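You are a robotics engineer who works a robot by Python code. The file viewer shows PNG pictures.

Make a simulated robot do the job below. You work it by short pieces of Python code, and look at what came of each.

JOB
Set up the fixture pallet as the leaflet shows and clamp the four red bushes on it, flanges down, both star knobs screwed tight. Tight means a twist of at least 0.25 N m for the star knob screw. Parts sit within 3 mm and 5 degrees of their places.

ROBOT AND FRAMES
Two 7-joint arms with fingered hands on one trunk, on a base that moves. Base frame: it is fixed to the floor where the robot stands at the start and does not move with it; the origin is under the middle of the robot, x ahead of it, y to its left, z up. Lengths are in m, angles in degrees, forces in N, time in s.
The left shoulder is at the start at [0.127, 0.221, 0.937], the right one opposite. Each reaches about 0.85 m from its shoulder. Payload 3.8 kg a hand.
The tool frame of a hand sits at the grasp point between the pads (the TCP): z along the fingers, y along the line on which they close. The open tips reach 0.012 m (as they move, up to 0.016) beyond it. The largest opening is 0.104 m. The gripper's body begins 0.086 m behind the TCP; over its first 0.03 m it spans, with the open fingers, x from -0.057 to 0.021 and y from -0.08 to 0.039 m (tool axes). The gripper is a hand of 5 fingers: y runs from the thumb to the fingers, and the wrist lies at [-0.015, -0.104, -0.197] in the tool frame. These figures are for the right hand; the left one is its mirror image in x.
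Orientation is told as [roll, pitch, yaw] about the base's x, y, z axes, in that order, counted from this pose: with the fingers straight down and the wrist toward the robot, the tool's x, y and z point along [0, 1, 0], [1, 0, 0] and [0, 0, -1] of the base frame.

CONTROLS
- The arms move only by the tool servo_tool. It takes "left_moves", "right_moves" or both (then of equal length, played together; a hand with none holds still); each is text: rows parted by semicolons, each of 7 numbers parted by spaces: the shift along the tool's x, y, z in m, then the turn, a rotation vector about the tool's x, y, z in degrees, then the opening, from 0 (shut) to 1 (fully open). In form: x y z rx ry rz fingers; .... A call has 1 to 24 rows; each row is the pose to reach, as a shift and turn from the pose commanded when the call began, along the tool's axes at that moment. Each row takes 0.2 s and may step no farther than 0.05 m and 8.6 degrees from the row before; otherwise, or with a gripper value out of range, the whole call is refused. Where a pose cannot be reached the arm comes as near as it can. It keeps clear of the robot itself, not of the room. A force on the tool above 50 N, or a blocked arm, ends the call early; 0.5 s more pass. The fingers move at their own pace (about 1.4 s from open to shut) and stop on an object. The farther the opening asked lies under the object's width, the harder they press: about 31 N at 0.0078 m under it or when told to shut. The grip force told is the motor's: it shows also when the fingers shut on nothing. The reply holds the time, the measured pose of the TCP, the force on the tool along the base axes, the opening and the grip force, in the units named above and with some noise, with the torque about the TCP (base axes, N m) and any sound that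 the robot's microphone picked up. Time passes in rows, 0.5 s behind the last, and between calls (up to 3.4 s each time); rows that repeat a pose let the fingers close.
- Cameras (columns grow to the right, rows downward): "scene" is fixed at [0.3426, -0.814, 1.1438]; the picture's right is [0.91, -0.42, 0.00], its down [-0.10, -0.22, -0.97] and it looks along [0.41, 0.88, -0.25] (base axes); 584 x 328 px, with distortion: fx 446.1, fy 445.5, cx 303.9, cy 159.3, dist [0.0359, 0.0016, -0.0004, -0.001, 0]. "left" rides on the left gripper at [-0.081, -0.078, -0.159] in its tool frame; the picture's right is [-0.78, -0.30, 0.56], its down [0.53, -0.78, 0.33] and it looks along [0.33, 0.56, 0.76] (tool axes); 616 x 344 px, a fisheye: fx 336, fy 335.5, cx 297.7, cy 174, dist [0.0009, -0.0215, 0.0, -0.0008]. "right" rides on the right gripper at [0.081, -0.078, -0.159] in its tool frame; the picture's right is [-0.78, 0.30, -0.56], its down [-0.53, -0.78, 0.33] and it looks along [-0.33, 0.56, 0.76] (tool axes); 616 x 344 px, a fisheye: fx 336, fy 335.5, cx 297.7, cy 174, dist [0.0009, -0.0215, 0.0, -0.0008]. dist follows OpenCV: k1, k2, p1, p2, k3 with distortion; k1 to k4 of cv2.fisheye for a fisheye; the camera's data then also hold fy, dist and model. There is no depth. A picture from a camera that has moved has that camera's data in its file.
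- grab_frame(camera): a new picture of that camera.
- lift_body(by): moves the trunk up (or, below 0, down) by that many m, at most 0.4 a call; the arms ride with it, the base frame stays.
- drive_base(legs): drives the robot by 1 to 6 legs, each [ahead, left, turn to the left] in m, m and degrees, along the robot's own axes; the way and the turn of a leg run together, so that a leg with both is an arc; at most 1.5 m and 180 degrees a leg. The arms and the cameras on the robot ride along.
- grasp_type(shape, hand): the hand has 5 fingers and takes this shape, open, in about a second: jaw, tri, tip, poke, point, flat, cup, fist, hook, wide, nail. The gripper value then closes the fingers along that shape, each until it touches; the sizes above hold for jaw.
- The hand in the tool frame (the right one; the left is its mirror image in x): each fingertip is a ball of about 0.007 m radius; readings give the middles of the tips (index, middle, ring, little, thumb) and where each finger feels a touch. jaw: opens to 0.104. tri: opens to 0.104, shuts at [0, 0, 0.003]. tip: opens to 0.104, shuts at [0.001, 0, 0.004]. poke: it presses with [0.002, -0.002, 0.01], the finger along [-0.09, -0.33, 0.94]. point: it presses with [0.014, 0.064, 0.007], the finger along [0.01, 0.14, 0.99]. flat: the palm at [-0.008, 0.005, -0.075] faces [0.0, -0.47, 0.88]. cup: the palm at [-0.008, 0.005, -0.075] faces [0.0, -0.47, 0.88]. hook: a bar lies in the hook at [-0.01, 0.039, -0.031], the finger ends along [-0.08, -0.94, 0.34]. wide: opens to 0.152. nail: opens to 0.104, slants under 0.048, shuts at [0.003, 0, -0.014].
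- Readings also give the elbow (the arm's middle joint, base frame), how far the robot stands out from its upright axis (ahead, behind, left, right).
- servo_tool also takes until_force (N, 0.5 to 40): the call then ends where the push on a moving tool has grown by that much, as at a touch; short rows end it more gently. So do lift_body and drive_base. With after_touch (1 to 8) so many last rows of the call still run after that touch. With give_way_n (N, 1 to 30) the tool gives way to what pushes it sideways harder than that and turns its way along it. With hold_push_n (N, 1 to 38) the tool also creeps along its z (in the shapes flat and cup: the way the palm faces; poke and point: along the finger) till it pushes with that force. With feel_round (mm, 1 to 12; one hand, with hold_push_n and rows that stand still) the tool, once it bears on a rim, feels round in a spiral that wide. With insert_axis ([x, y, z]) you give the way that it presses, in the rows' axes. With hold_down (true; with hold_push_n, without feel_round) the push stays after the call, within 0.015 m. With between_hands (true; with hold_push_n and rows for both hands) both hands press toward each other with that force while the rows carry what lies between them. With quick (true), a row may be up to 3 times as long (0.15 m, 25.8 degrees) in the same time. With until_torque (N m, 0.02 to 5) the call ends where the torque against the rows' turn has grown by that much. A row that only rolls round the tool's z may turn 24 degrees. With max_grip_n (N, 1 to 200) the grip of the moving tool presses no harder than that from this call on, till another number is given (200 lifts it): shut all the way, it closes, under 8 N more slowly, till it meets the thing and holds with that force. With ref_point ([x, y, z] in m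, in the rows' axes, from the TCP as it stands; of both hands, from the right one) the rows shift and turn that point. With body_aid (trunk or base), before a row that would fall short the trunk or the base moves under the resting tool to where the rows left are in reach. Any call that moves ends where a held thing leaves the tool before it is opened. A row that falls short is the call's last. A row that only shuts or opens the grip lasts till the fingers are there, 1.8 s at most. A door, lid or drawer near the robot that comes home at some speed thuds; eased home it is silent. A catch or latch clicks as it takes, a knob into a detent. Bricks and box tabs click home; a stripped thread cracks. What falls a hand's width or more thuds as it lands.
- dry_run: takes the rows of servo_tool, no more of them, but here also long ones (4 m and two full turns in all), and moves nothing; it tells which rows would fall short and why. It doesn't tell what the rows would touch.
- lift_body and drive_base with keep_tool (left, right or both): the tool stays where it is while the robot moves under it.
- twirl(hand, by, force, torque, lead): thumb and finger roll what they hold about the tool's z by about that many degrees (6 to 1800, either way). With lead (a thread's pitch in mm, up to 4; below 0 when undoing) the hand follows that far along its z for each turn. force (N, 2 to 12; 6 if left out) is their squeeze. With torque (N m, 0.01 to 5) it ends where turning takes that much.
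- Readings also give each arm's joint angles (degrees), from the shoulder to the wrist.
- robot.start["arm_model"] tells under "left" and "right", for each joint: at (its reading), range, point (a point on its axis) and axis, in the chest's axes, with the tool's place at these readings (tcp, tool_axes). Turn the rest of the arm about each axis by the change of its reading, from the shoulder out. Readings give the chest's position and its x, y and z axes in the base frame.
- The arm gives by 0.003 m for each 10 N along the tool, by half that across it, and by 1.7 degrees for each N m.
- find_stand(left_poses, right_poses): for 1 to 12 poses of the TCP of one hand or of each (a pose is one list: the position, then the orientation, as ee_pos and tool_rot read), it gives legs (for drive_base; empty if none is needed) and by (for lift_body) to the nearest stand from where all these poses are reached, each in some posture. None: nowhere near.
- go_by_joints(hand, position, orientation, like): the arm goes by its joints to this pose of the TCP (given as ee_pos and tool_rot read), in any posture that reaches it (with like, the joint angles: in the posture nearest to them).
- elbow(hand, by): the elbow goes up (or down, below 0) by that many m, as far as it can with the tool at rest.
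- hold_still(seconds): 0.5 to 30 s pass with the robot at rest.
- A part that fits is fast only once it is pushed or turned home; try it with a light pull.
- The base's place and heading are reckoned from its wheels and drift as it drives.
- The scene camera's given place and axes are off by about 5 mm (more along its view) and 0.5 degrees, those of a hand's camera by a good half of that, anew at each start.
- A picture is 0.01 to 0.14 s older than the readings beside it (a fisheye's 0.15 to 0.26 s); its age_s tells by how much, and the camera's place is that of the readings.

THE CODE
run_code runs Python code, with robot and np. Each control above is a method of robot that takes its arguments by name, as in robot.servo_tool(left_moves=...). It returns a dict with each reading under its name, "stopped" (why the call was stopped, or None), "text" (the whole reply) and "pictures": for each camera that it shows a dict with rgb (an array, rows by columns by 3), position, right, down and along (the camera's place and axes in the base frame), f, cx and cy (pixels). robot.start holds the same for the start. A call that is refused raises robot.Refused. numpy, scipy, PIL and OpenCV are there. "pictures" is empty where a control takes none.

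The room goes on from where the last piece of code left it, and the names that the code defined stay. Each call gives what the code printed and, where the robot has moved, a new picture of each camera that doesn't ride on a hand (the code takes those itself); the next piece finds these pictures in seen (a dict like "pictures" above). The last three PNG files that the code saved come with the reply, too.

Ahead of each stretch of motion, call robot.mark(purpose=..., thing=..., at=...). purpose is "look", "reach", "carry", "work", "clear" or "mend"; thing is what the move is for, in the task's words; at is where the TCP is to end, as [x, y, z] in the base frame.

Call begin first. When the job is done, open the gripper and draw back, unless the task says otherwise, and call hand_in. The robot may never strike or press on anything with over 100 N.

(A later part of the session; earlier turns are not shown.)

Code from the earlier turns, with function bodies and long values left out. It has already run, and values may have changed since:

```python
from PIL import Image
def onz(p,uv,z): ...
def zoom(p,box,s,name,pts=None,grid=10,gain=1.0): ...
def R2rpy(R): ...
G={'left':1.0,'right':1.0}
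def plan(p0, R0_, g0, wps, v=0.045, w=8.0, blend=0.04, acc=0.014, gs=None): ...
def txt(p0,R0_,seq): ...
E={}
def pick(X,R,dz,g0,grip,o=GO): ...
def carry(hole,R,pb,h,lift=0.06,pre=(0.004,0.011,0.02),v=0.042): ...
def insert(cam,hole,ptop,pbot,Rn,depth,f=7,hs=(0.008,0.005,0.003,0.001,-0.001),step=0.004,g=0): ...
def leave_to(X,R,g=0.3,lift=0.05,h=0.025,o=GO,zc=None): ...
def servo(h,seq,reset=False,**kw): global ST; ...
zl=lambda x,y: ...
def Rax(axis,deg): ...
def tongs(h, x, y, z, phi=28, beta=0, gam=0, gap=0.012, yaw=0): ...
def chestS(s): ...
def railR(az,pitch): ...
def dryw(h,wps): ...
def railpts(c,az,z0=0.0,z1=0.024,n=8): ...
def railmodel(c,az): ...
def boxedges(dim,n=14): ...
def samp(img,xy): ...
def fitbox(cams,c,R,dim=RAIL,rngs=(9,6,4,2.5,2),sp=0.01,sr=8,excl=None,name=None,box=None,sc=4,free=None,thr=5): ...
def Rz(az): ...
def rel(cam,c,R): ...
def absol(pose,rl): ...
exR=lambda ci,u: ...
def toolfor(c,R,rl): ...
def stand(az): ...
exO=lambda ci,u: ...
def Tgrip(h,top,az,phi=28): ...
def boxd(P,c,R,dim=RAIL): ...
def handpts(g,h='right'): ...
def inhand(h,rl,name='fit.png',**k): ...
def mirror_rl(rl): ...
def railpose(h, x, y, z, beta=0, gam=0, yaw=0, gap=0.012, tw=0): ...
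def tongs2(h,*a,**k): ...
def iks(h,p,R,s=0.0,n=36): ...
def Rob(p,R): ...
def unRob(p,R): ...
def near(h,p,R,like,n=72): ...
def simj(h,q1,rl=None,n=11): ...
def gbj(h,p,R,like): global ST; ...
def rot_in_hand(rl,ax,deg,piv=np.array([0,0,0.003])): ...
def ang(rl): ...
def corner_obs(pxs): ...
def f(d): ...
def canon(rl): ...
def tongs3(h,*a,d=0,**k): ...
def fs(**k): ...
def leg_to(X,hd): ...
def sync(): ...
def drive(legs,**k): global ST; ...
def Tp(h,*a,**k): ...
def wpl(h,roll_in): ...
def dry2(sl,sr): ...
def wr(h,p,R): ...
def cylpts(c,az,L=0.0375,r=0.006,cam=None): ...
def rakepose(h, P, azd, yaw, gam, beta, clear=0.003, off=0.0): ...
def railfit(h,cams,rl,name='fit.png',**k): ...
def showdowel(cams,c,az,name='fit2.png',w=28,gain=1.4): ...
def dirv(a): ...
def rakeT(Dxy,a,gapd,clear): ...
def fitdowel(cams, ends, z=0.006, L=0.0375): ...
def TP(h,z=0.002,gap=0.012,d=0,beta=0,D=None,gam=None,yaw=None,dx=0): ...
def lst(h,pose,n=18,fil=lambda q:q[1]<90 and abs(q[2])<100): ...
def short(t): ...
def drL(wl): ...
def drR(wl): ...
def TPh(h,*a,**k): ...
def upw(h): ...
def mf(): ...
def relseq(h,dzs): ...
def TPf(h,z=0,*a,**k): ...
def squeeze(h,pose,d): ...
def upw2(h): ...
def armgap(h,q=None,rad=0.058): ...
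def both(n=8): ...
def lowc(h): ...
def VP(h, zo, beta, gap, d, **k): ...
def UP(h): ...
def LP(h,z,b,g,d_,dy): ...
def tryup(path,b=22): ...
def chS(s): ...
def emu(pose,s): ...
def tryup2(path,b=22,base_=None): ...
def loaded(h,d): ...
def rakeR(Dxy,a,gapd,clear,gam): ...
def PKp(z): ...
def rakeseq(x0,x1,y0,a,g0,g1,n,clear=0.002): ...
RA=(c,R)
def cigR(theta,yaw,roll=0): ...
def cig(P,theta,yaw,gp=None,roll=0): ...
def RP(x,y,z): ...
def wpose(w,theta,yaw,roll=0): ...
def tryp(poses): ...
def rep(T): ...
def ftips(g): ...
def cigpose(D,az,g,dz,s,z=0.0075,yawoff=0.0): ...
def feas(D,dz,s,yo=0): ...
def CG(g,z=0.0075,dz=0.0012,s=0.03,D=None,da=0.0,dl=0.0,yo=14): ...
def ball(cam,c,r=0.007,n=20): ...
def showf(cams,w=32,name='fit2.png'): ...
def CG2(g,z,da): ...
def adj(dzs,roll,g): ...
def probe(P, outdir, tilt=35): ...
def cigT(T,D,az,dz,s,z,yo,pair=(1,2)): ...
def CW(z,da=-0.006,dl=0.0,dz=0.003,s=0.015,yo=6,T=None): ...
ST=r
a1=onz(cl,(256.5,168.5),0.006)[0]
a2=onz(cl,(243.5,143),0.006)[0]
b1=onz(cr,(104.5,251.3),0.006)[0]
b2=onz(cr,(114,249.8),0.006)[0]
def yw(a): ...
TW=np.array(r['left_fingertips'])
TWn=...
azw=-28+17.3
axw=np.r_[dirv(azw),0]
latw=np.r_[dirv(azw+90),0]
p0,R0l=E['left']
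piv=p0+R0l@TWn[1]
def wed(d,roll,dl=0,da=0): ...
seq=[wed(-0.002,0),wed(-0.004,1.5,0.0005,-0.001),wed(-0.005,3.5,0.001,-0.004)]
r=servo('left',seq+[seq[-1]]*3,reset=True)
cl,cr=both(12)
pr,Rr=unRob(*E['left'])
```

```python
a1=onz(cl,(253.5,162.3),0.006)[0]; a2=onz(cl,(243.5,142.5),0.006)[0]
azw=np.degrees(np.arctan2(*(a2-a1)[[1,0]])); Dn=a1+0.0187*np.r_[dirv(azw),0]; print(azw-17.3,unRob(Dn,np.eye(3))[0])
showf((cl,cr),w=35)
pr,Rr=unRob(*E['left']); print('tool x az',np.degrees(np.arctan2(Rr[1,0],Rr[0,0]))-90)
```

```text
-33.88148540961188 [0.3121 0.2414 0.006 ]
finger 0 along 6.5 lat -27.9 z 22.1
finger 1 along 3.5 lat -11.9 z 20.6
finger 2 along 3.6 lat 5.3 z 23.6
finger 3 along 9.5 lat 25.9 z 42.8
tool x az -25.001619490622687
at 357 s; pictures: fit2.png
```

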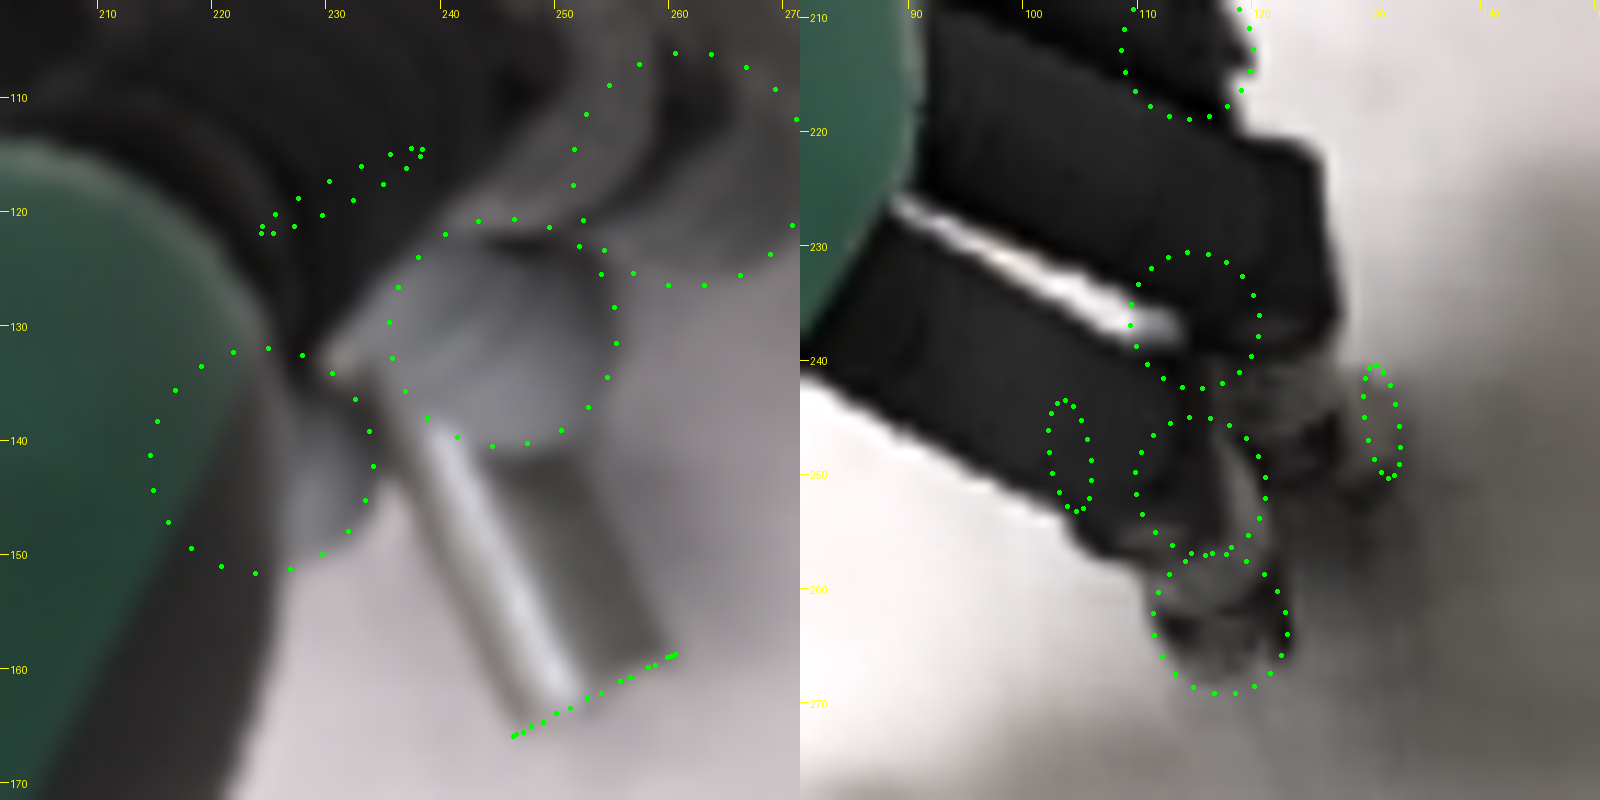

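```python
latw=np.r_[dirv(azw+90),0]; axw=np.r_[dirv(azw),0]
p0,R0l=E['left']
seq=[(p0+latw*0.0025,R0l,1.0),(p0+latw*0.004-[0,0,0.0005],R0l,1.0)]+[(p0+latw*0.004-np.array([0,0,d]),R0l,1.0) for d in np.arange(0.002,0.0151,0.001)]
print(wr('left',*unRob(*seq[-1][:2])))
t=robot.dry_run(left_moves=txt(*E['left'],seq))['text'].split('\n')[0]; print(t)
if 'every row' in t:
    robot.mark(purpose='mend',thing='dropped steel dowel (wedge it between two fingers)',at=[float(x) for x in seq[-1][0]])
    r=servo('left',seq,until_force=24)
    rep(np.array(r['left_fingertips'])); print(r.get('left_touch'),armgap('left'))
    cl,cr=both(10); showf((cl,cr),w=35)
```

```text
(array([0.2841, 0.2571, 0.2662]), np.float64(0.61765371704461))
every row is in reach
t 360.7 left [0.3263 0.319  0.0459] [-1.2, 36.2, -8.6] F [-3.3, -1.0, 19.1] T [0.09, -1.29, -0.07] gap 0.1518 grip 0.2 q [39.0, 15.0, -72.8, 22.4, 54.4, -15.4, -5.2] stopped: None
    left_touch: [-, [0.0136, 0.0815, -0.0094], [0.0247, 0.0838, -0.0152], -, -]
    left joints allow a turn about the tool's z of: [0.0, 0.0]
    meas-aim mm [ 2.9  2.2 -1. ] deg [ 0.23 -1.83 -0.15] meas-chain [ 1.2 -1.3 -2.9]
[[-0.0055, 0.0827, -0.0139], [0.0092, 0.0798, -0.0123], [0.029, 0.0818, -0.0163], [0.0466, 0.0781, -0.0382], [-0.0004, -0.0838, -0.0163]]
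   len [np.float64(0.2628), np.float64(0.2612), np.float64(0.2601), np.float64(0.2442)] i-m 0.0151 m-r 0.0203 i-r 0.0346 r-l 0.0283
[None, [0.0136, 0.0815, -0.0094], [0.0247, 0.0838, -0.0152], None, None] 0.029
finger 0 along 10.7 lat -21.7 z 8.2
finger 1 along 5.2 lat -7.6 z 8.3
finger 2 along 6.1 lat 12.6 z 10.0
finger 3 along 13.2 lat 31.8 z 29.6
at 361 s; pictures: scene, fit2.png
```

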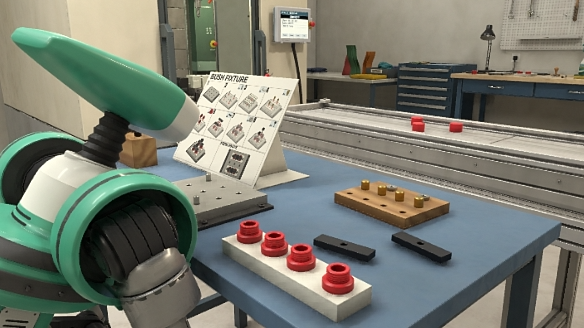

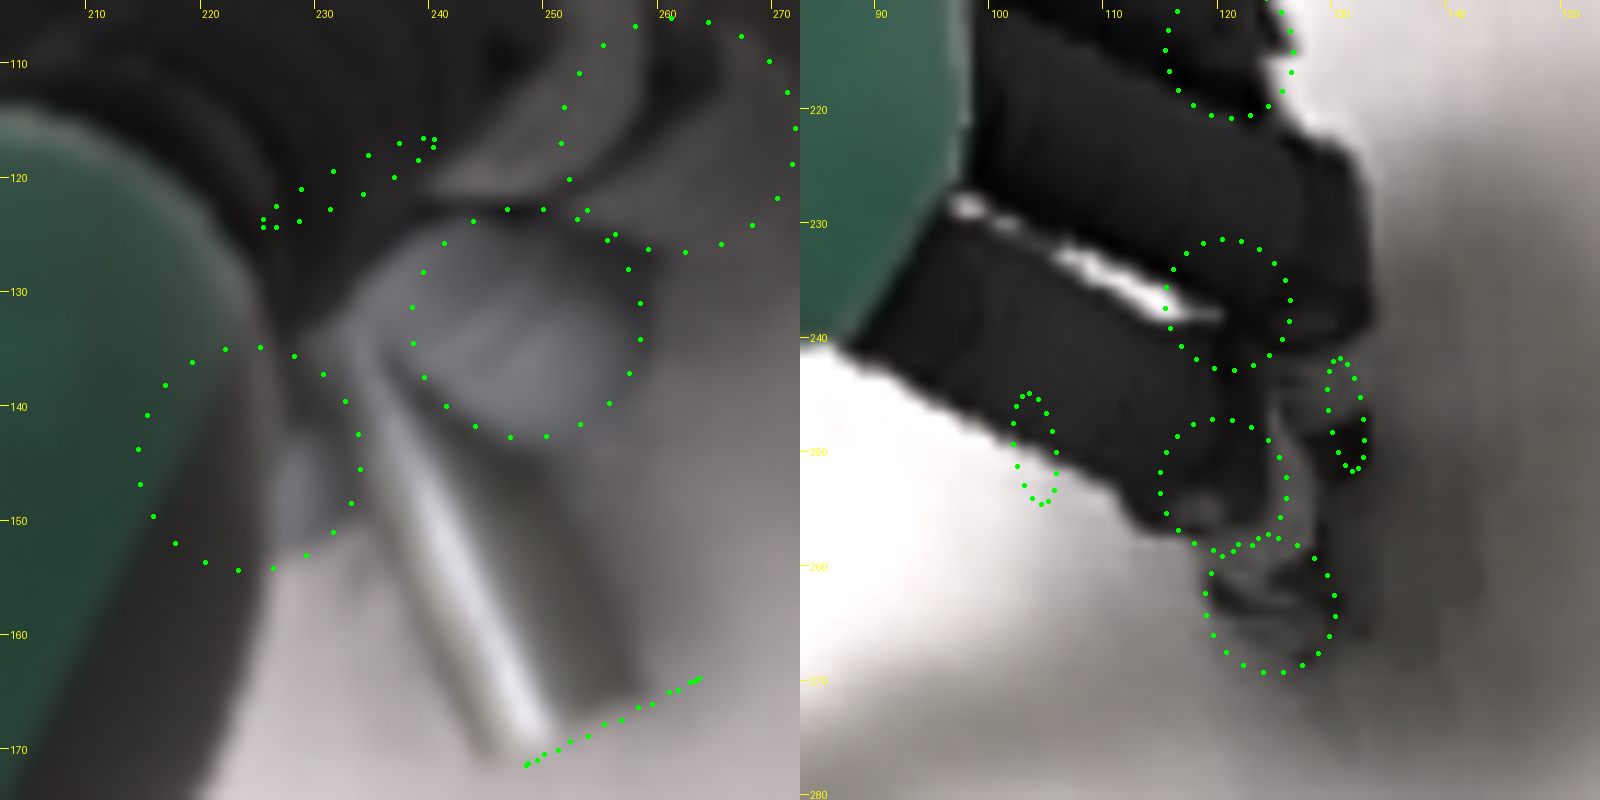

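```python
pc,Rc,_=seq[-1]; E['left']=(pc,Rc); piv=pc+Rc@(TWn[1]+TWn[2])/2
def tw_(d,a): Rr_=Rz(a); return (piv+Rr_@(pc-piv)-np.array([0,0,d]),Rr_@Rc,1.0)
s2=[tw_(0.0005,-3),tw_(0.001,-6),tw_(0.0015,-3),tw_(0.002,0),tw_(0.0025,-3),tw_(0.0028,-5)]
print(wr('left',*unRob(*s2[-1][:2])))
t=robot.dry_run(left_moves=txt(*E['left'],s2))['text'].split('\n')[0]; print(t)
if 'every row' in t:
    r=servo('left',s2,until_force=14)
    rep(np.array(r['left_fingertips'])); print(r.get('left_touch'),armgap('left'))
    cl,cr=both(10); showf((cl,cr),w=35)
```

```text
(array([0.2858, 0.2598, 0.2634]), np.float64(0.6209048333221543))
every row is in reach
t 362.2 left [0.3276 0.3217 0.04  ] [-0.6, 32.3, -9.7] F [-9.0, -1.7, 25.3] T [-0.05, -1.51, -0.14] gap 0.1512 grip 0.0 q [37.8, 13.7, -70.6, 19.1, 61.4, -9.5, -16.3] stopped: stopped in row 5 (left hand): the force on the tool changed by as much as was asked; the commanded pose now lies on the row's line, as far along as the tool got
    left_touch: [-, [0.0125, 0.0827, -0.0068], [0.0247, 0.0841, -0.0154], -, -]
    left joints allow a turn about the tool's z of: [0.0, 0.0]
    stopped in row 5 (left hand): the force on the tool changed by as much as was asked; the commanded pose now lies on the row's line, as far along as the tool got
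    meas-aim mm [ 4.7 -1.8 -4.1] deg [-0.17 -5.76  3.42] meas-chain None
[[-0.0055, 0.0827, -0.0139], [0.009, 0.0795, -0.0116], [0.028, 0.0845, -0.0164], [0.0466, 0.0781, -0.0382], [-0.0004, -0.0838, -0.0163]]
   len [np.float64(0.2628), np.float64(0.2615), np.float64(0.2619), np.float64(0.2442)] i-m 0.0150 m-r 0.0202 i-r 0.0336 r-l 0.0294
[None, [0.0125, 0.0827, -0.0068], [0.0247, 0.0841, -0.0154], None, None] 0.03
finger 0 along 12.0 lat -21.6 z 7.8
finger 1 along 6.3 lat -7.7 z 7.5
finger 2 along 10.7 lat 12.0 z 8.7
finger 3 along 14.4 lat 31.4 z 30.4
at 362 s; pictures: scene, fit2.png
```

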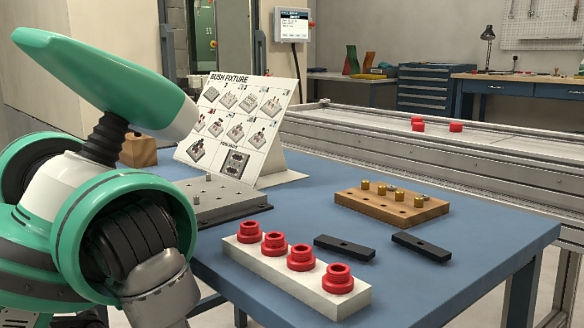

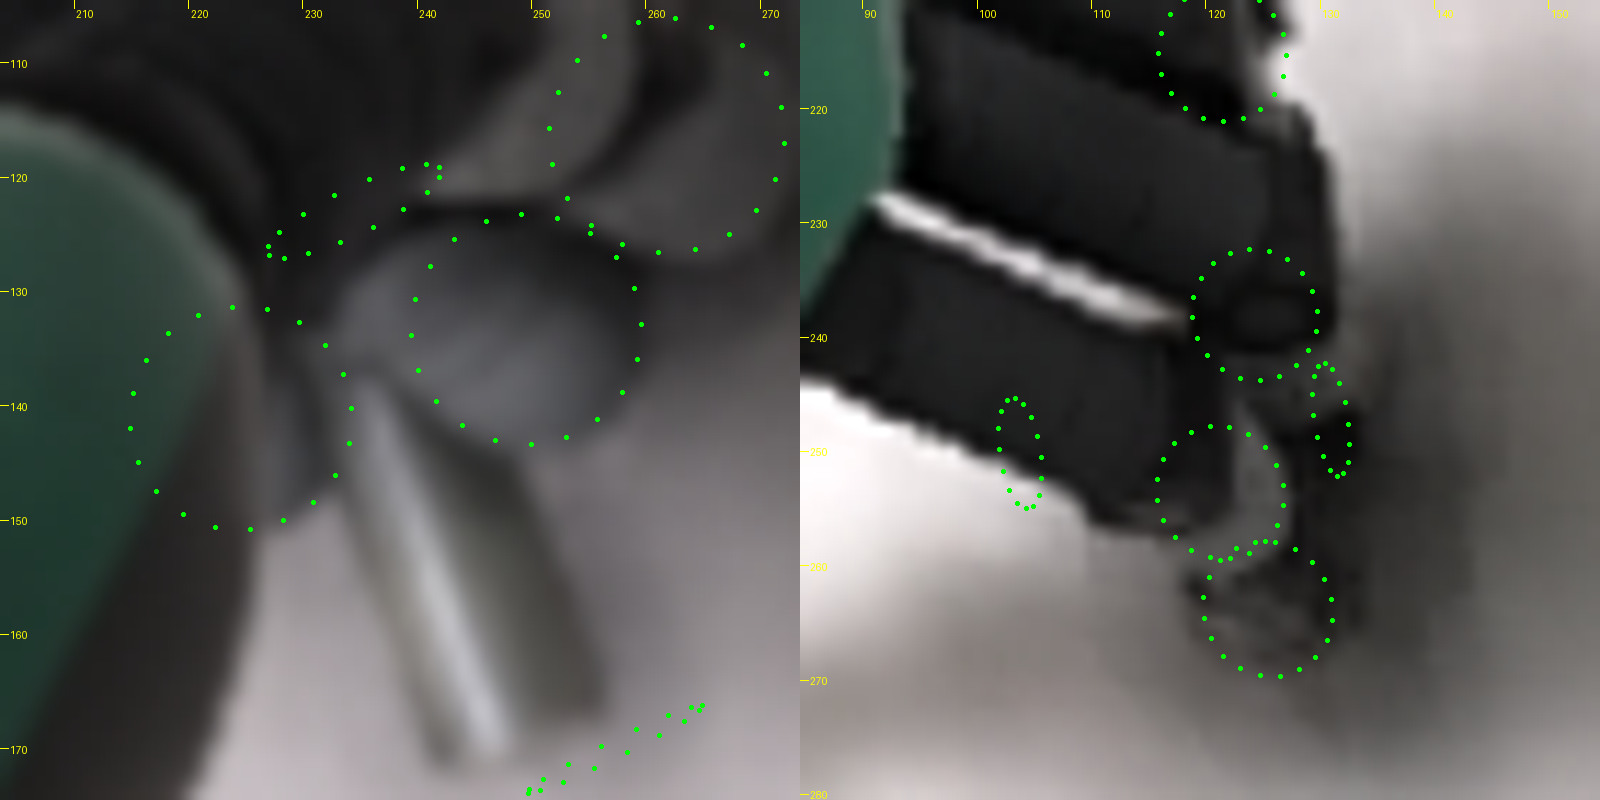

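```python
pc,Rc,_=s2[3]; E['left']=(pc,Rc)
s3=[(pc+np.array([0,0,d]),Rc,1.0) for d in (0.001,0.0025,0.004,0.0055,0.007,0.009,0.012,0.016,0.020,0.023,0.025,0.025,0.025,0.025)]
robot.mark(purpose='mend',thing='dropped steel dowel (lift between two fingers)',at=[float(x) for x in s3[-1][0]])
r=servo('left',s3,reset=True)
rep(np.array(r['left_fingertips'])); print(r.get('left_touch'),armgap('left'))
cl,cr=both(10); showf((cl,cr),w=45)
```

```text
t 365.2 left [0.3239 0.3201 0.0659] [-1.2, 34.7, -9.6] F [0.2, -0.3, -0.7] T [0.01, 0.02, -0.02] gap 0.1517 grip 0.1 q [33.9, 25.9, -68.2, 44.0, 32.2, -21.7, 13.7] stopped: None
    left_mean force: [-0.12, -0.36, -0.1]
    left joints allow a turn about the tool's z of: [0.0, -20.0]
    meas-aim mm [ 0.5  3.3 -4. ] deg [-0.02 -3.31 -1.15] meas-chain [ 0.5  3.3 -4. ]
[[-0.0055, 0.0827, -0.0139], [0.0113, 0.0833, -0.0129], [0.0269, 0.0832, -0.0171], [0.0466, 0.0781, -0.0382], [-0.0004, -0.0838, -0.0163]]
   len [np.float64(0.2628), np.float64(0.2632), np.float64(0.2604), np.float64(0.2442)] i-m 0.0168 m-r 0.0162 i-r 0.0326 r-l 0.0293
None 0.041
finger 0 along 9.3 lat -21.8 z 30.4
finger 1 along 7.1 lat -5.1 z 28.9
finger 2 along 7.4 lat 10.7 z 32.2
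finger 3 along 12.5 lat 31.5 z 52.1
at 366 s; pictures: scene, fit2.png
```

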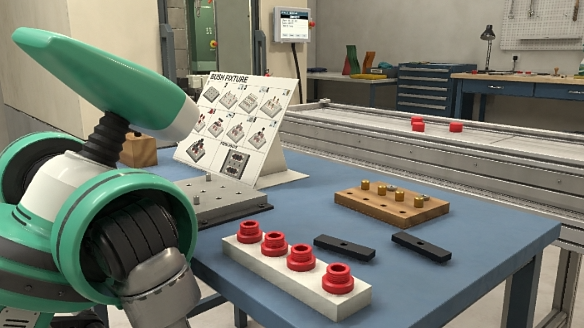

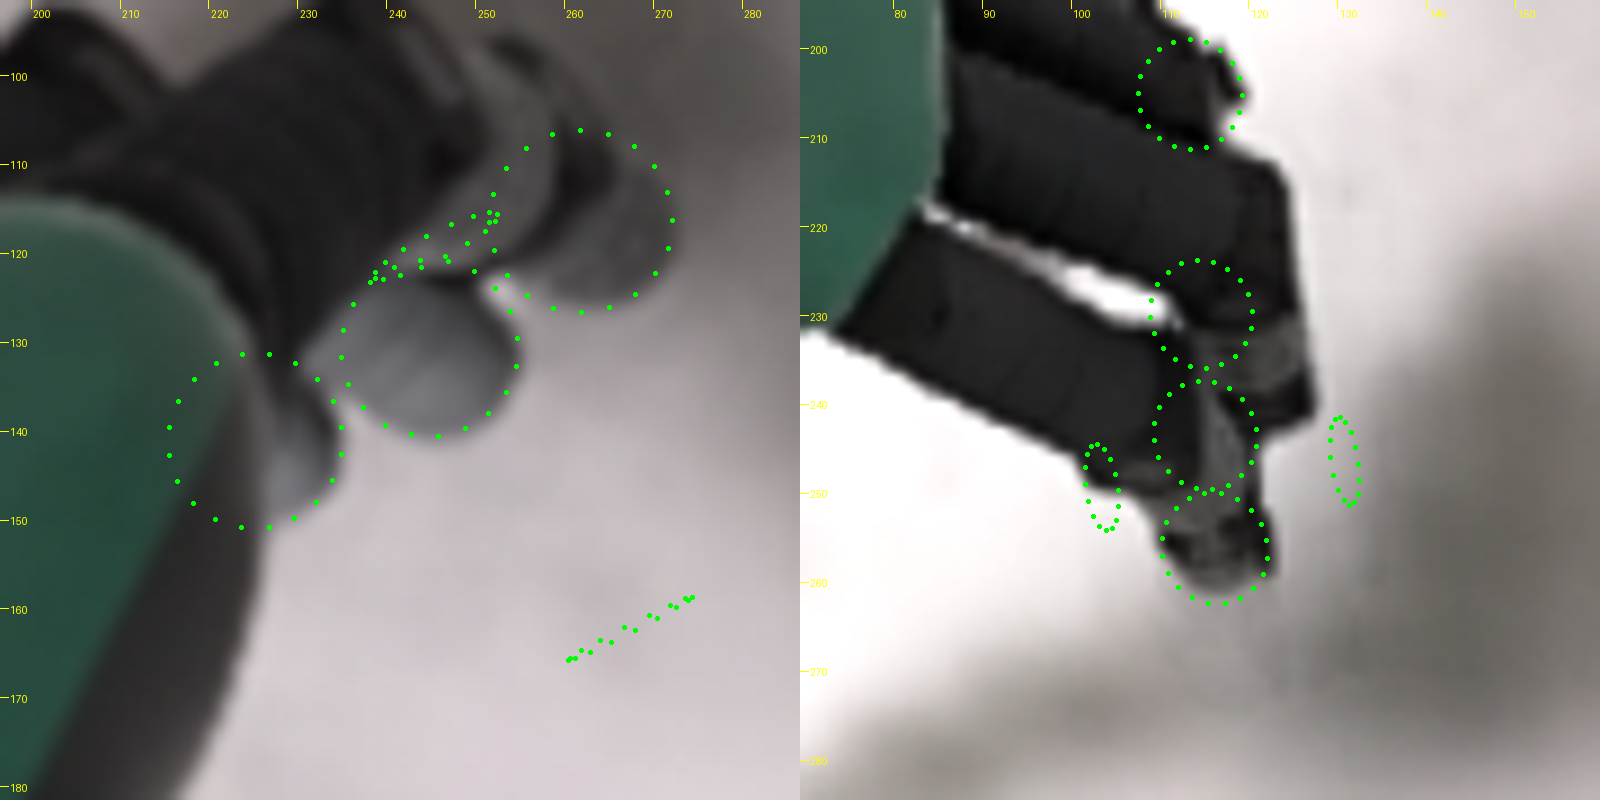

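```python
Image.fromarray(cl['rgb'].astype(np.uint8)).resize((1232,688)).save('l.png'); Image.fromarray(cr['rgb'].astype(np.uint8)).resize((1232,688)).save('r.png'); print(ST['text'][:1500])
```

```text
time_s: 365.2
left_ee_pos: [0.3239, 0.3201, 0.0659]
left_tool_rot: [-1.2, 34.7, -9.6]
left_force: [0.2, -0.3, -0.7]
left_mean force: [-0.12, -0.36, -0.1]
left_ft_torque: [0.01, 0.02, -0.02]
left_finger_gap: 0.1517
left_gripper_force: 0.1
left_shape: wide
left_fingertips: [[-0.0055, 0.0827, -0.0139], [0.0113, 0.0833, -0.0129], [0.0269, 0.0832, -0.0171], [0.0466, 0.0781, -0.0382], [-0.0004, -0.0838, -0.0163]]
left_joint angles: [33.9, 25.9, -68.2, 44.0, 32.2, -21.7, 13.7]
left_elbow: [0.246, 0.3633, 0.6]
right_ee_pos: [0.5424, 0.1796, 0.1916]
right_tool_rot: [30.6, -1.5, 43.3]
right_force: [0.1, 0.5, -2.7]
right_mean force: [0.1, -0.2, -2.35]
right_ft_torque: [0.0, -0.03, 0.0]
right_finger_gap: 0.0141
right_gripper_force: 28.0
right_shape: tri
right_fingertips: [[0.006, 0.0155, 0.0029], [-0.0086, 0.0113, 0.0033], [-0.0261, -0.0037, -0.0659], [-0.0369, -0.0051, -0.0719], [0.0009, -0.0155, 0.0029]]
right_touch: [[0.0076, 0.0123, 0.0025], [-0.0108, 0.0078, 0.0051], -, -, [-0.0009, -0.0155, 0.0033]]
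right_joint angles: [44.3, 15.7, -74.1, 56.5, 119.5, -1.4, -53.6]
right_elbow: [0.472, -0.1897, 0.5927]
left joints allow a turn about the tool's z of: [0.0, -20.0]
trunk travel left (down, up): [-0.001, 0.455]
robot x, y, heading: [0.17, 0.0019, 17.3]
stands out: [0.473, 0.381, 0.394, 0.349]
chest position: [0.2831, 0.0368, 0.8917]
chest axes: [[0.8212, 0.2558, -0.5101], [-0.2975, 0.9547, -0.0001], [0.487, 0.1518, 0.8601]]
at 366 s; pictures: l.png, r.png
```

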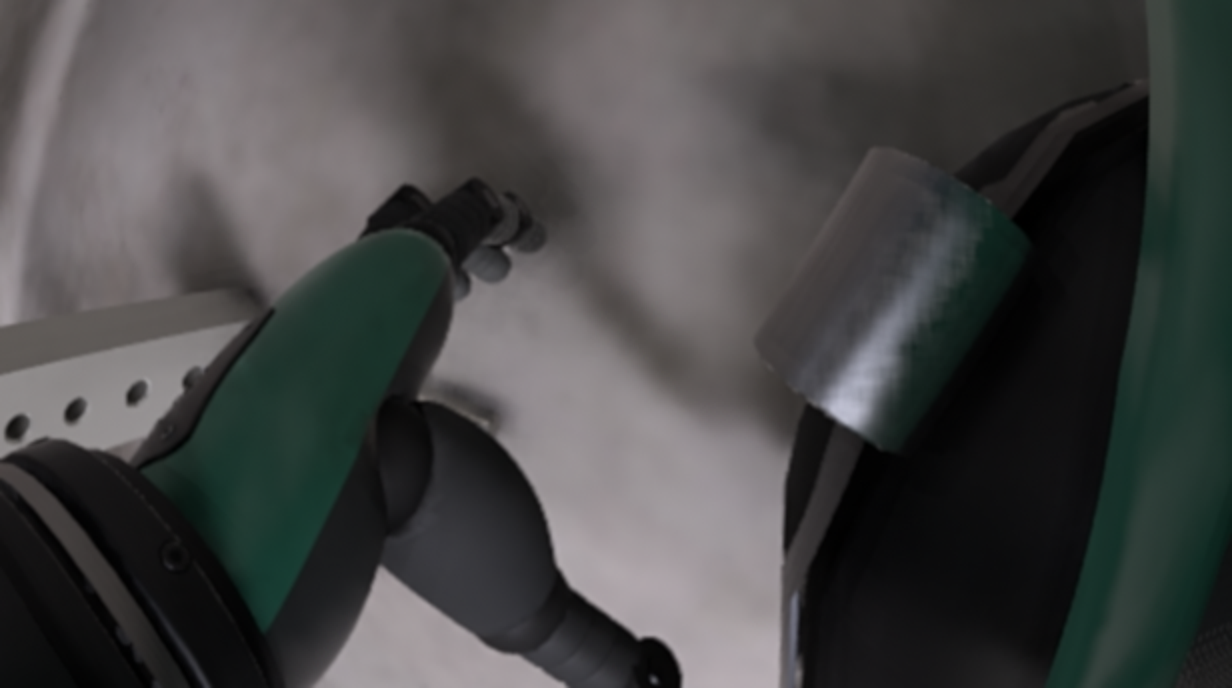

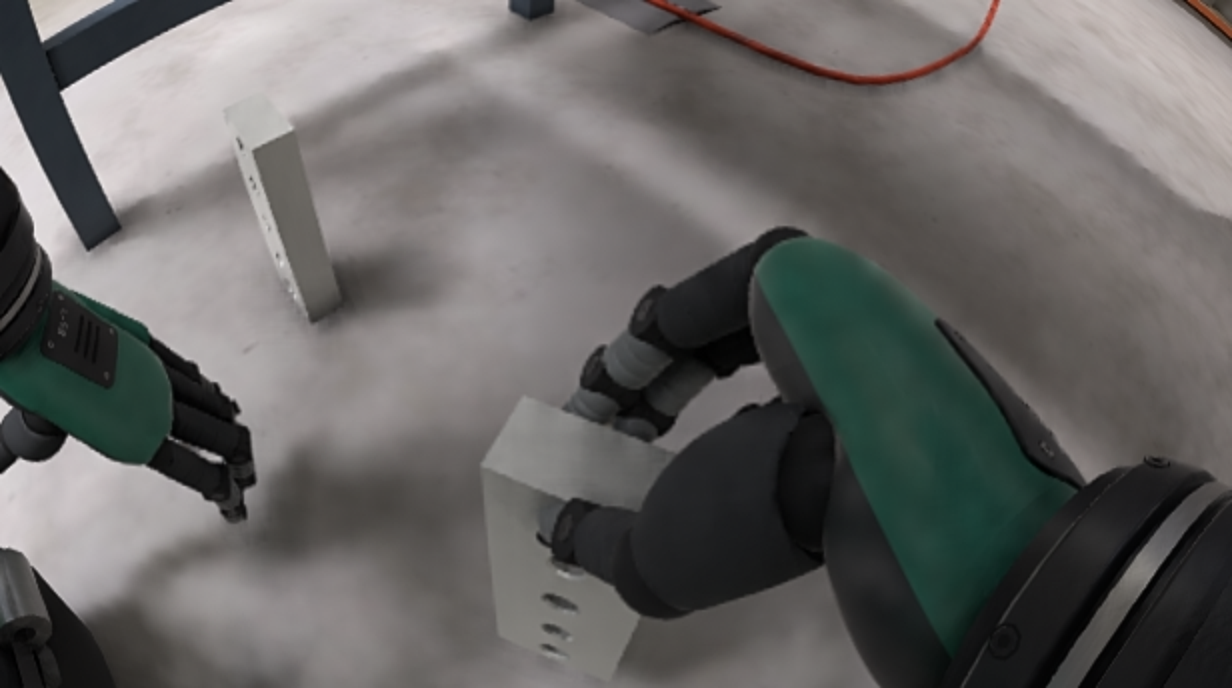

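```python
zoom(cl,(200,175,270,235),14,'z.png',gain=1.6)
for px in ((215,197),(230,203),(246,213)): print(unRob(onz(cl,px,0.006)[0],np.eye(3))[0].round(4))
print(unRob(RA[0],np.eye(3))[0],unRob(cl['position'],np.eye(3))[0])
```

```text
[0.3243 0.3015 0.006 ]
[0.3101 0.2985 0.006 ]
[0.2941 0.2982 0.006 ]
[0.4399 0.3454 0.0768] [0.2306 0.1775 0.2429]
at 366 s; pictures: z.png
```

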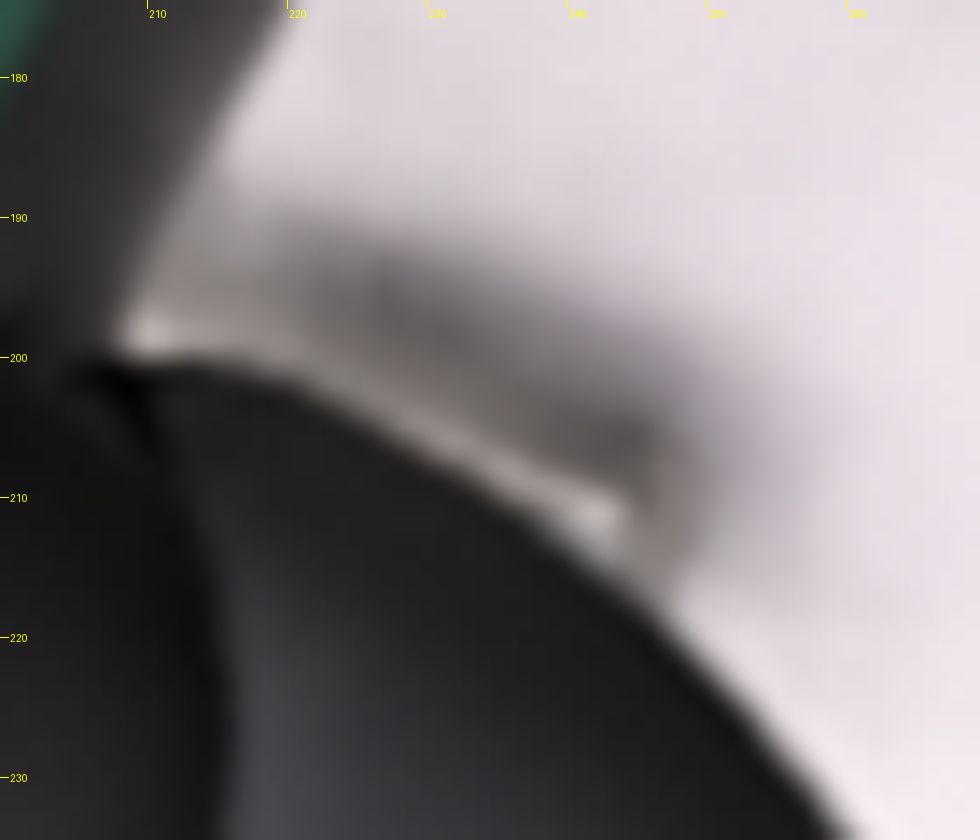

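```python
Dn=RP(0.311,0.300,0.006); azw=13+17.3
p0,R0l=E['left']; pr,Rr=unRob(p0,R0l)
ph,Rh=Rob(pr+np.array([0.012,0.055,0.02]),Rr)
seq=plan(p0,R0l,1.0,[(ph,Rh,1.0)],v=0.03,acc=0.01)
t=robot.dry_run(left_moves=txt(*E['left'],seq))['text'].split('\n')[0]; print(t)
robot.mark(purpose='mend',thing='dropped steel dowel',at=[float(x) for x in ph])
r=servo('left',seq,reset=True); print(armgap('left'))
cl,cr=both(6); Image.fromarray(np.hstack([cl['rgb'],cr['rgb']]).astype(np.uint8)).resize((1848,516)).save('both.png'); clw=cl
r=robot.grasp_type(shape='flat',hand='left'); ST=r; sync(); G['left']=1.0; rep(np.array(r['left_fingertips']))
p0,R0l=E['left']
r=servo('left',[(p0,R0l,0.6)]*2); F6=np.array(r['left_fingertips']); rep(F6)
```

```text
every row is in reach
t 366.9 left [0.3203 0.3759 0.0859] [-1.1, 34.7, -9.9] F [0.0, -0.2, 0.0] T [0.0, -0.02, -0.02] gap 0.1517 grip 0.0 q [36.1, 35.1, -72.4, 50.3, 42.9, -20.9, 8.3] stopped: None
    left joints allow a turn about the tool's z of: [0.0, -80.0]
    meas-aim mm [0.3 0.  0. ] deg [ 0.    0.02 -0.08] meas-chain [ 2.1  3.1 -4.2]
0.036
[[-0.0113, 0.0966, -0.0256], [0.0108, 0.1059, -0.0189], [0.0324, 0.0969, -0.0238], [0.053, 0.0727, -0.0323], [-0.0531, 0.0502, -0.047]]
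   len [np.float64(0.2657), np.float64(0.2759), np.float64(0.2664), np.float64(0.2451)] i-m 0.0249 m-r 0.0239 i-r 0.0437 r-l 0.0329
t 373.2 left [0.3201 0.3759 0.0858] [-1.1, 34.7, -9.8] F [0.9, 0.3, 1.0] T [0.02, 0.0, 0.03] gap 0.096 grip 0.0 q [36.0, 35.1, -72.4, 50.3, 42.9, -20.9, 8.3] stopped: None
    left_mean force: [-0.1, -0.01, 0.0]
    left joints allow a turn about the tool's z of: [0.0, -80.0]
    meas-aim mm [0.1 0.1 0. ] deg [-0.02 -0.1  -0.  ] meas-chain [0.1 0.1 0. ]
[[-0.0113, 0.0966, -0.0256], [0.0108, 0.1059, -0.0189], [0.033, 0.0981, -0.0249], [0.0542, 0.0752, -0.0363], [-0.0408, 0.0567, -0.0467]]
   len [np.float64(0.2657), np.float64(0.2759), np.float64(0.2666), np.float64(0.2444)] i-m 0.0249 m-r 0.0243 i-r 0.0443 r-l 0.0332
at 373 s; pictures: scene, both.png
```

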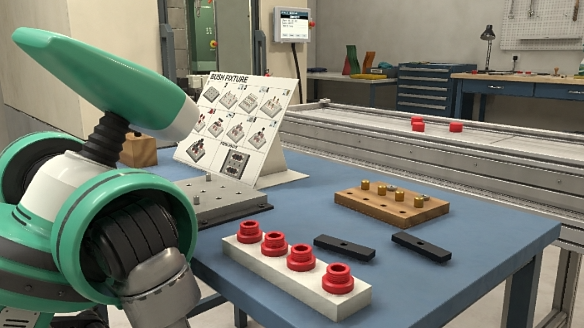

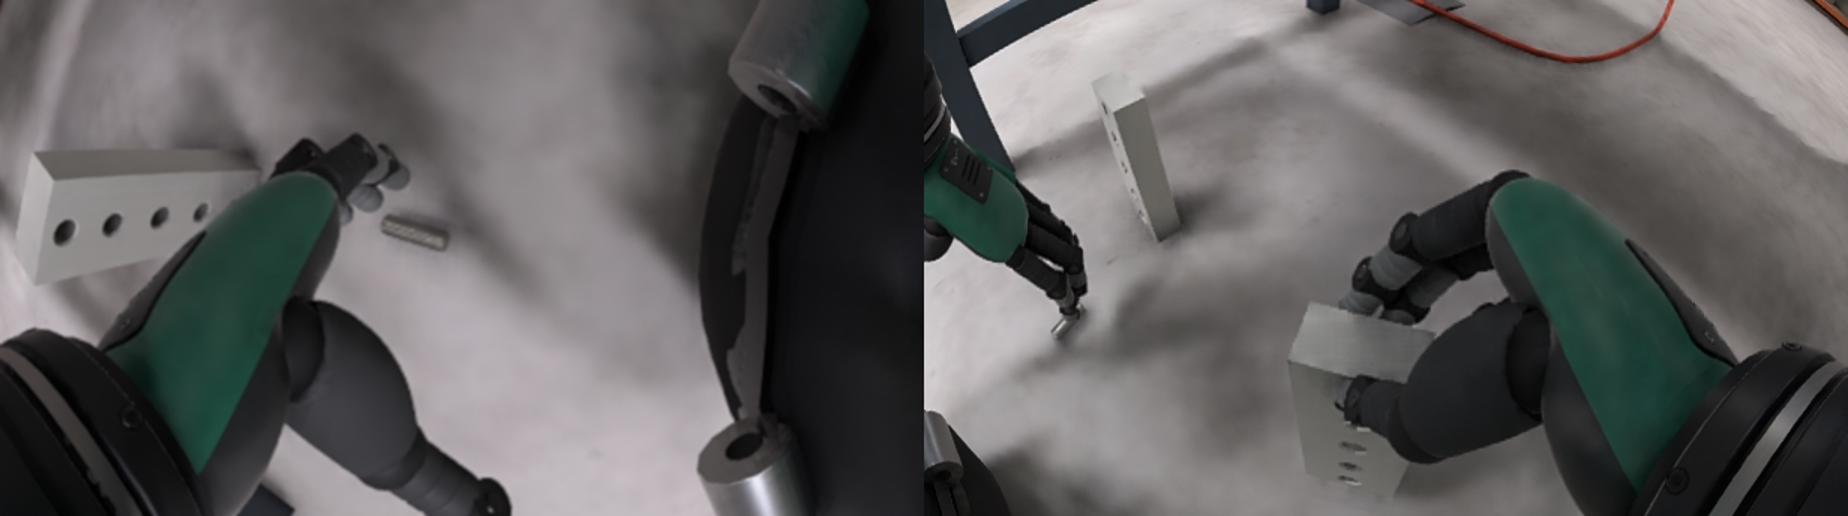

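```python
zoom(clw,(245,130,310,180),14,'z.png',gain=1.3)
a1=onz(clw,(297.5,161.3),0.006)[0]; a2=onz(clw,(255.5,149.0),0.006)[0]
azw=np.degrees(np.arctan2(*(a2-a1)[[1,0]])); Dn=(a1+a2)/2; Dr=unRob(Dn,np.eye(3))[0]; azd=azw-17.3; print(Dr,azd,np.linalg.norm(a2-a1))
TF=F6.copy(); TC=np.array([[-0.0195,0.099,-0.0288],[0.009,0.110,-0.0235],[0.0386,0.1015,-0.0283],[0.0643,0.077,-0.0402],[-0.0548,0.0414,-0.0351]])
for y in (0.17,0.19,0.21):
  for dz in (0.001,0.002):
    for s in (0.0,0.015,0.03):
        p,R=cigT(TF,np.array([Dr[0],y]),azd,dz,s,0.0085,20); w,rc=wr('left',p,R)
        print(y,dz,s,w.round(3),round(rc,4),'cup z',((p+TC@R.T)[1:3,2]*1000).round(1),np.round(R2rpy(R)),'cam',(p+R@np.array([-0.081,-0.078,-0.159])).round(3))
```

```text
[0.3111 0.3039 0.006 ] 13.955982711037692 0.03789950462877533
0.17 0.001 0.0 [0.259 0.247 0.264] 0.6151 cup z [9.1 7.1] [-31.  45.  10.] cam [0.307 0.152 0.257]
0.17 0.001 0.015 [0.247 0.239 0.263] 0.6132 cup z [9.4 7.4] [-29.  42.  11.] cam [0.294 0.143 0.256]
0.17 0.001 0.03 [0.234 0.23  0.262] 0.6126 cup z [9.8 7.7] [-27.  38.  12.] cam [0.282 0.135 0.253]
0.17 0.002 0.0 [0.265 0.238 0.268] 0.6117 cup z [9.  8.3] [-28.  46.  12.] cam [0.312 0.143 0.257]
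0.17 0.002 0.015 [0.253 0.23  0.267] 0.6099 cup z [9.4 8.6] [-26.  43.  13.] cam [0.3   0.135 0.255]
0.17 0.002 0.03 [0.24  0.222 0.266] 0.6093 cup z [9.7 8.9] [-25.  39.  14.] cam [0.288 0.127 0.253]
0.19 0.001 0.0 [0.259 0.267 0.264] 0.6163 cup z [9.1 7.1] [-31.  45.  10.] cam [0.307 0.172 0.257]
0.19 0.001 0.015 [0.247 0.259 0.263] 0.6142 cup z [9.4 7.4] [-29.  42.  11.] cam [0.294 0.163 0.256]
0.19 0.001 0.03 [0.234 0.25  0.262] 0.6133 cup z [9.8 7.7] [-27.  38.  12.] cam [0.282 0.155 0.253]
0.19 0.002 0.0 [0.265 0.258 0.268] 0.6126 cup z [9.  8.3] [-28.  46.  12.] cam [0.312 0.163 0.257]
0.19 0.002 0.015 [0.253 0.25  0.267] 0.6105 cup z [9.4 8.6] [-26.  43.  13.] cam [0.3   0.155 0.255]
0.19 0.002 0.03 [0.24  0.242 0.266] 0.6096 cup z [9.7 8.9] [-25.  39.  14.] cam [0.288 0.147 0.253]
0.21 0.001 0.0 [0.259 0.287 0.264] 0.6181 cup z [9.1 7.1] [-31.  45.  10.] cam [0.307 0.192 0.257]
0.21 0.001 0.015 [0.247 0.279 0.263] 0.6157 cup z [9.4 7.4] [-29.  42.  11.] cam [0.294 0.183 0.256]
0.21 0.001 0.03 [0.234 0.27  0.262] 0.6146 cup z [9.8 7.7] [-27.  38.  12.] cam [0.282 0.175 0.253]
0.21 0.002 0.0 [0.265 0.278 0.268] 0.6142 cup z [9.  8.3] [-28.  46.  12.] cam [0.312 0.183 0.257]
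0.21 0.002 0.015 [0.253 0.27  0.267] 0.6118 cup z [9.4 8.6] [-26.  43.  13.] cam [0.3   0.175 0.255]
0.21 0.002 0.03 [0.24  0.262 0.266] 0.6107 cup z [9.7 8.9] [-25.  39.  14.] cam [0.288 0.167 0.253]
at 373 s; pictures: z.png
```

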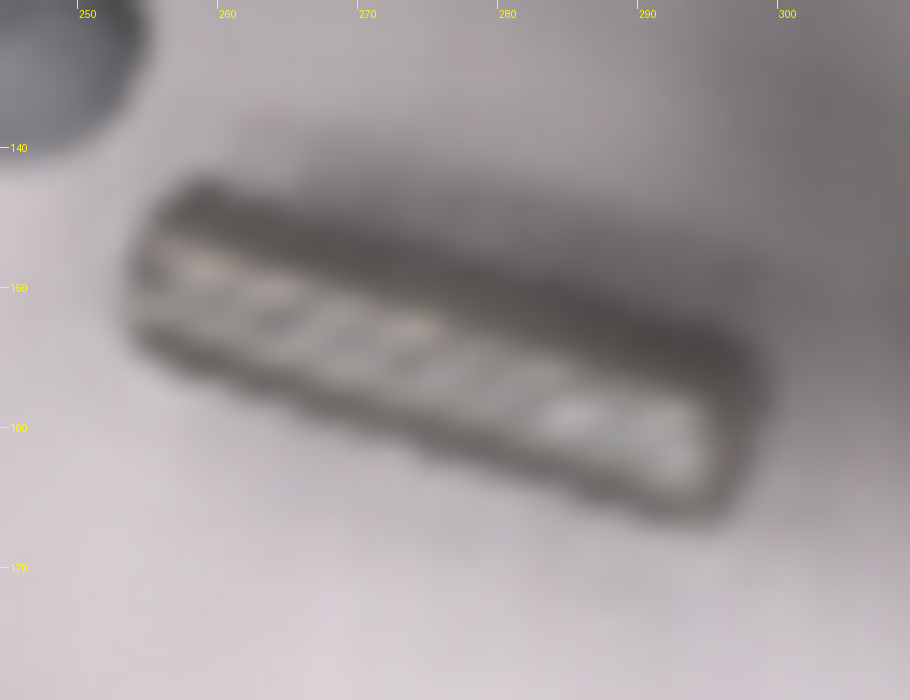

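```python
def CF(z,D=None,da=0.0,dl=0.0,dz=0.0015,s=0.015,yo=20): 
    D=(Dr if D is None else D)[:2]+da*dirv(azd)+dl*dirv(azd+90); return Rob(*cigT(TF,D,azd,dz,s,z,yo))
Dq=np.array([Dr[0],0.21,0.006])
ph,Rh=CF(0.034,Dq)
seq=plan(*E['left'],0.6,[(ph,Rh,1.0)],v=0.035,acc=0.01)
t=robot.dry_run(left_moves=txt(*E['left'],seq+[CF(0.02,Dq)+(1.0,),CF(0.007,Dq)+(1.0,)]))['text'].split('\n')[0]; print(len(seq),t)
print([round(((p+TF@R.T)[:,2]).min(),3) for p,R,g in seq])
if 'every row' in t:
    robot.mark(purpose='mend',thing='dropped steel dowel',at=[float(x) for x in CF(0.034)[0]])
    r=servo('left',seq); print(armgap('left'))
    r=robot.grasp_type(shape='cup',hand='left'); ST=r; sync(); G['left']=1.0
    r=drive([[0.0,float(Dr[1]-0.21),0.0]])
    Dr=unRob(Dn,np.eye(3))[0]; azd=azw-ST['robot x, y, heading'][2]; print(Dr,azd,armgap('left'),armgap('right')); rep(np.array(ST['left_fingertips']))
    cl,cr=both(12); showf((cl,cr),w=35)
```

```text
11 every row is in reach
[np.float64(0.041), np.float64(0.041), np.float64(0.041), np.float64(0.041), np.float64(0.041), np.float64(0.04), np.float64(0.039), np.float64(0.037), np.float64(0.036), np.float64(0.035), np.float64(0.034)]
t 375.8 left [0.3482 0.2316 0.097 ] [-27.9, 42.0, 29.0] F [-0.9, 0.0, 0.0] T [0.01, -0.01, 0.02] gap 0.096 grip 0.0 q [26.0, 27.2, -56.0, 48.5, 85.4, -18.5, 9.6] stopped: None
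    left joints allow a turn about the tool's z of: [0.0, 0.0]
    meas-aim mm [0.8 2.3 0.7] deg [-0.04 -0.15  0.04] meas-chain [0.8 2.3 0.7]
0.053
t 378.2 [0.1469, 0.0901, 17.2] [0.167  0.0426 0.    ] None F [-0.9, -0.8, -0.6] [0.3, -1.0, -2.2] out [0.473, 0.381, 0.405, 0.349]
[0.3066 0.2133 0.006 ] 14.055982711037693 0.051 0.015
[[-0.0196, 0.099, -0.0288], [0.0096, 0.1093, -0.0244], [0.0386, 0.1011, -0.0283], [0.064, 0.0757, -0.0382], [-0.0535, 0.0414, -0.035]]
   len [np.float64(0.2664), np.float64(0.275), np.float64(0.2672), np.float64(0.2453)] i-m 0.0313 m-r 0.0304 i-r 0.0582 r-l 0.0373
finger 0 along 14.9 lat -34.4 z 57.1
finger 1 along 11.7 lat -10.5 z 37.1
finger 2 along -0.0 lat 17.5 z 35.1
finger 3 along -19.9 lat 45.4 z 49.7
at 378 s; pictures: scene, fit2.png
```

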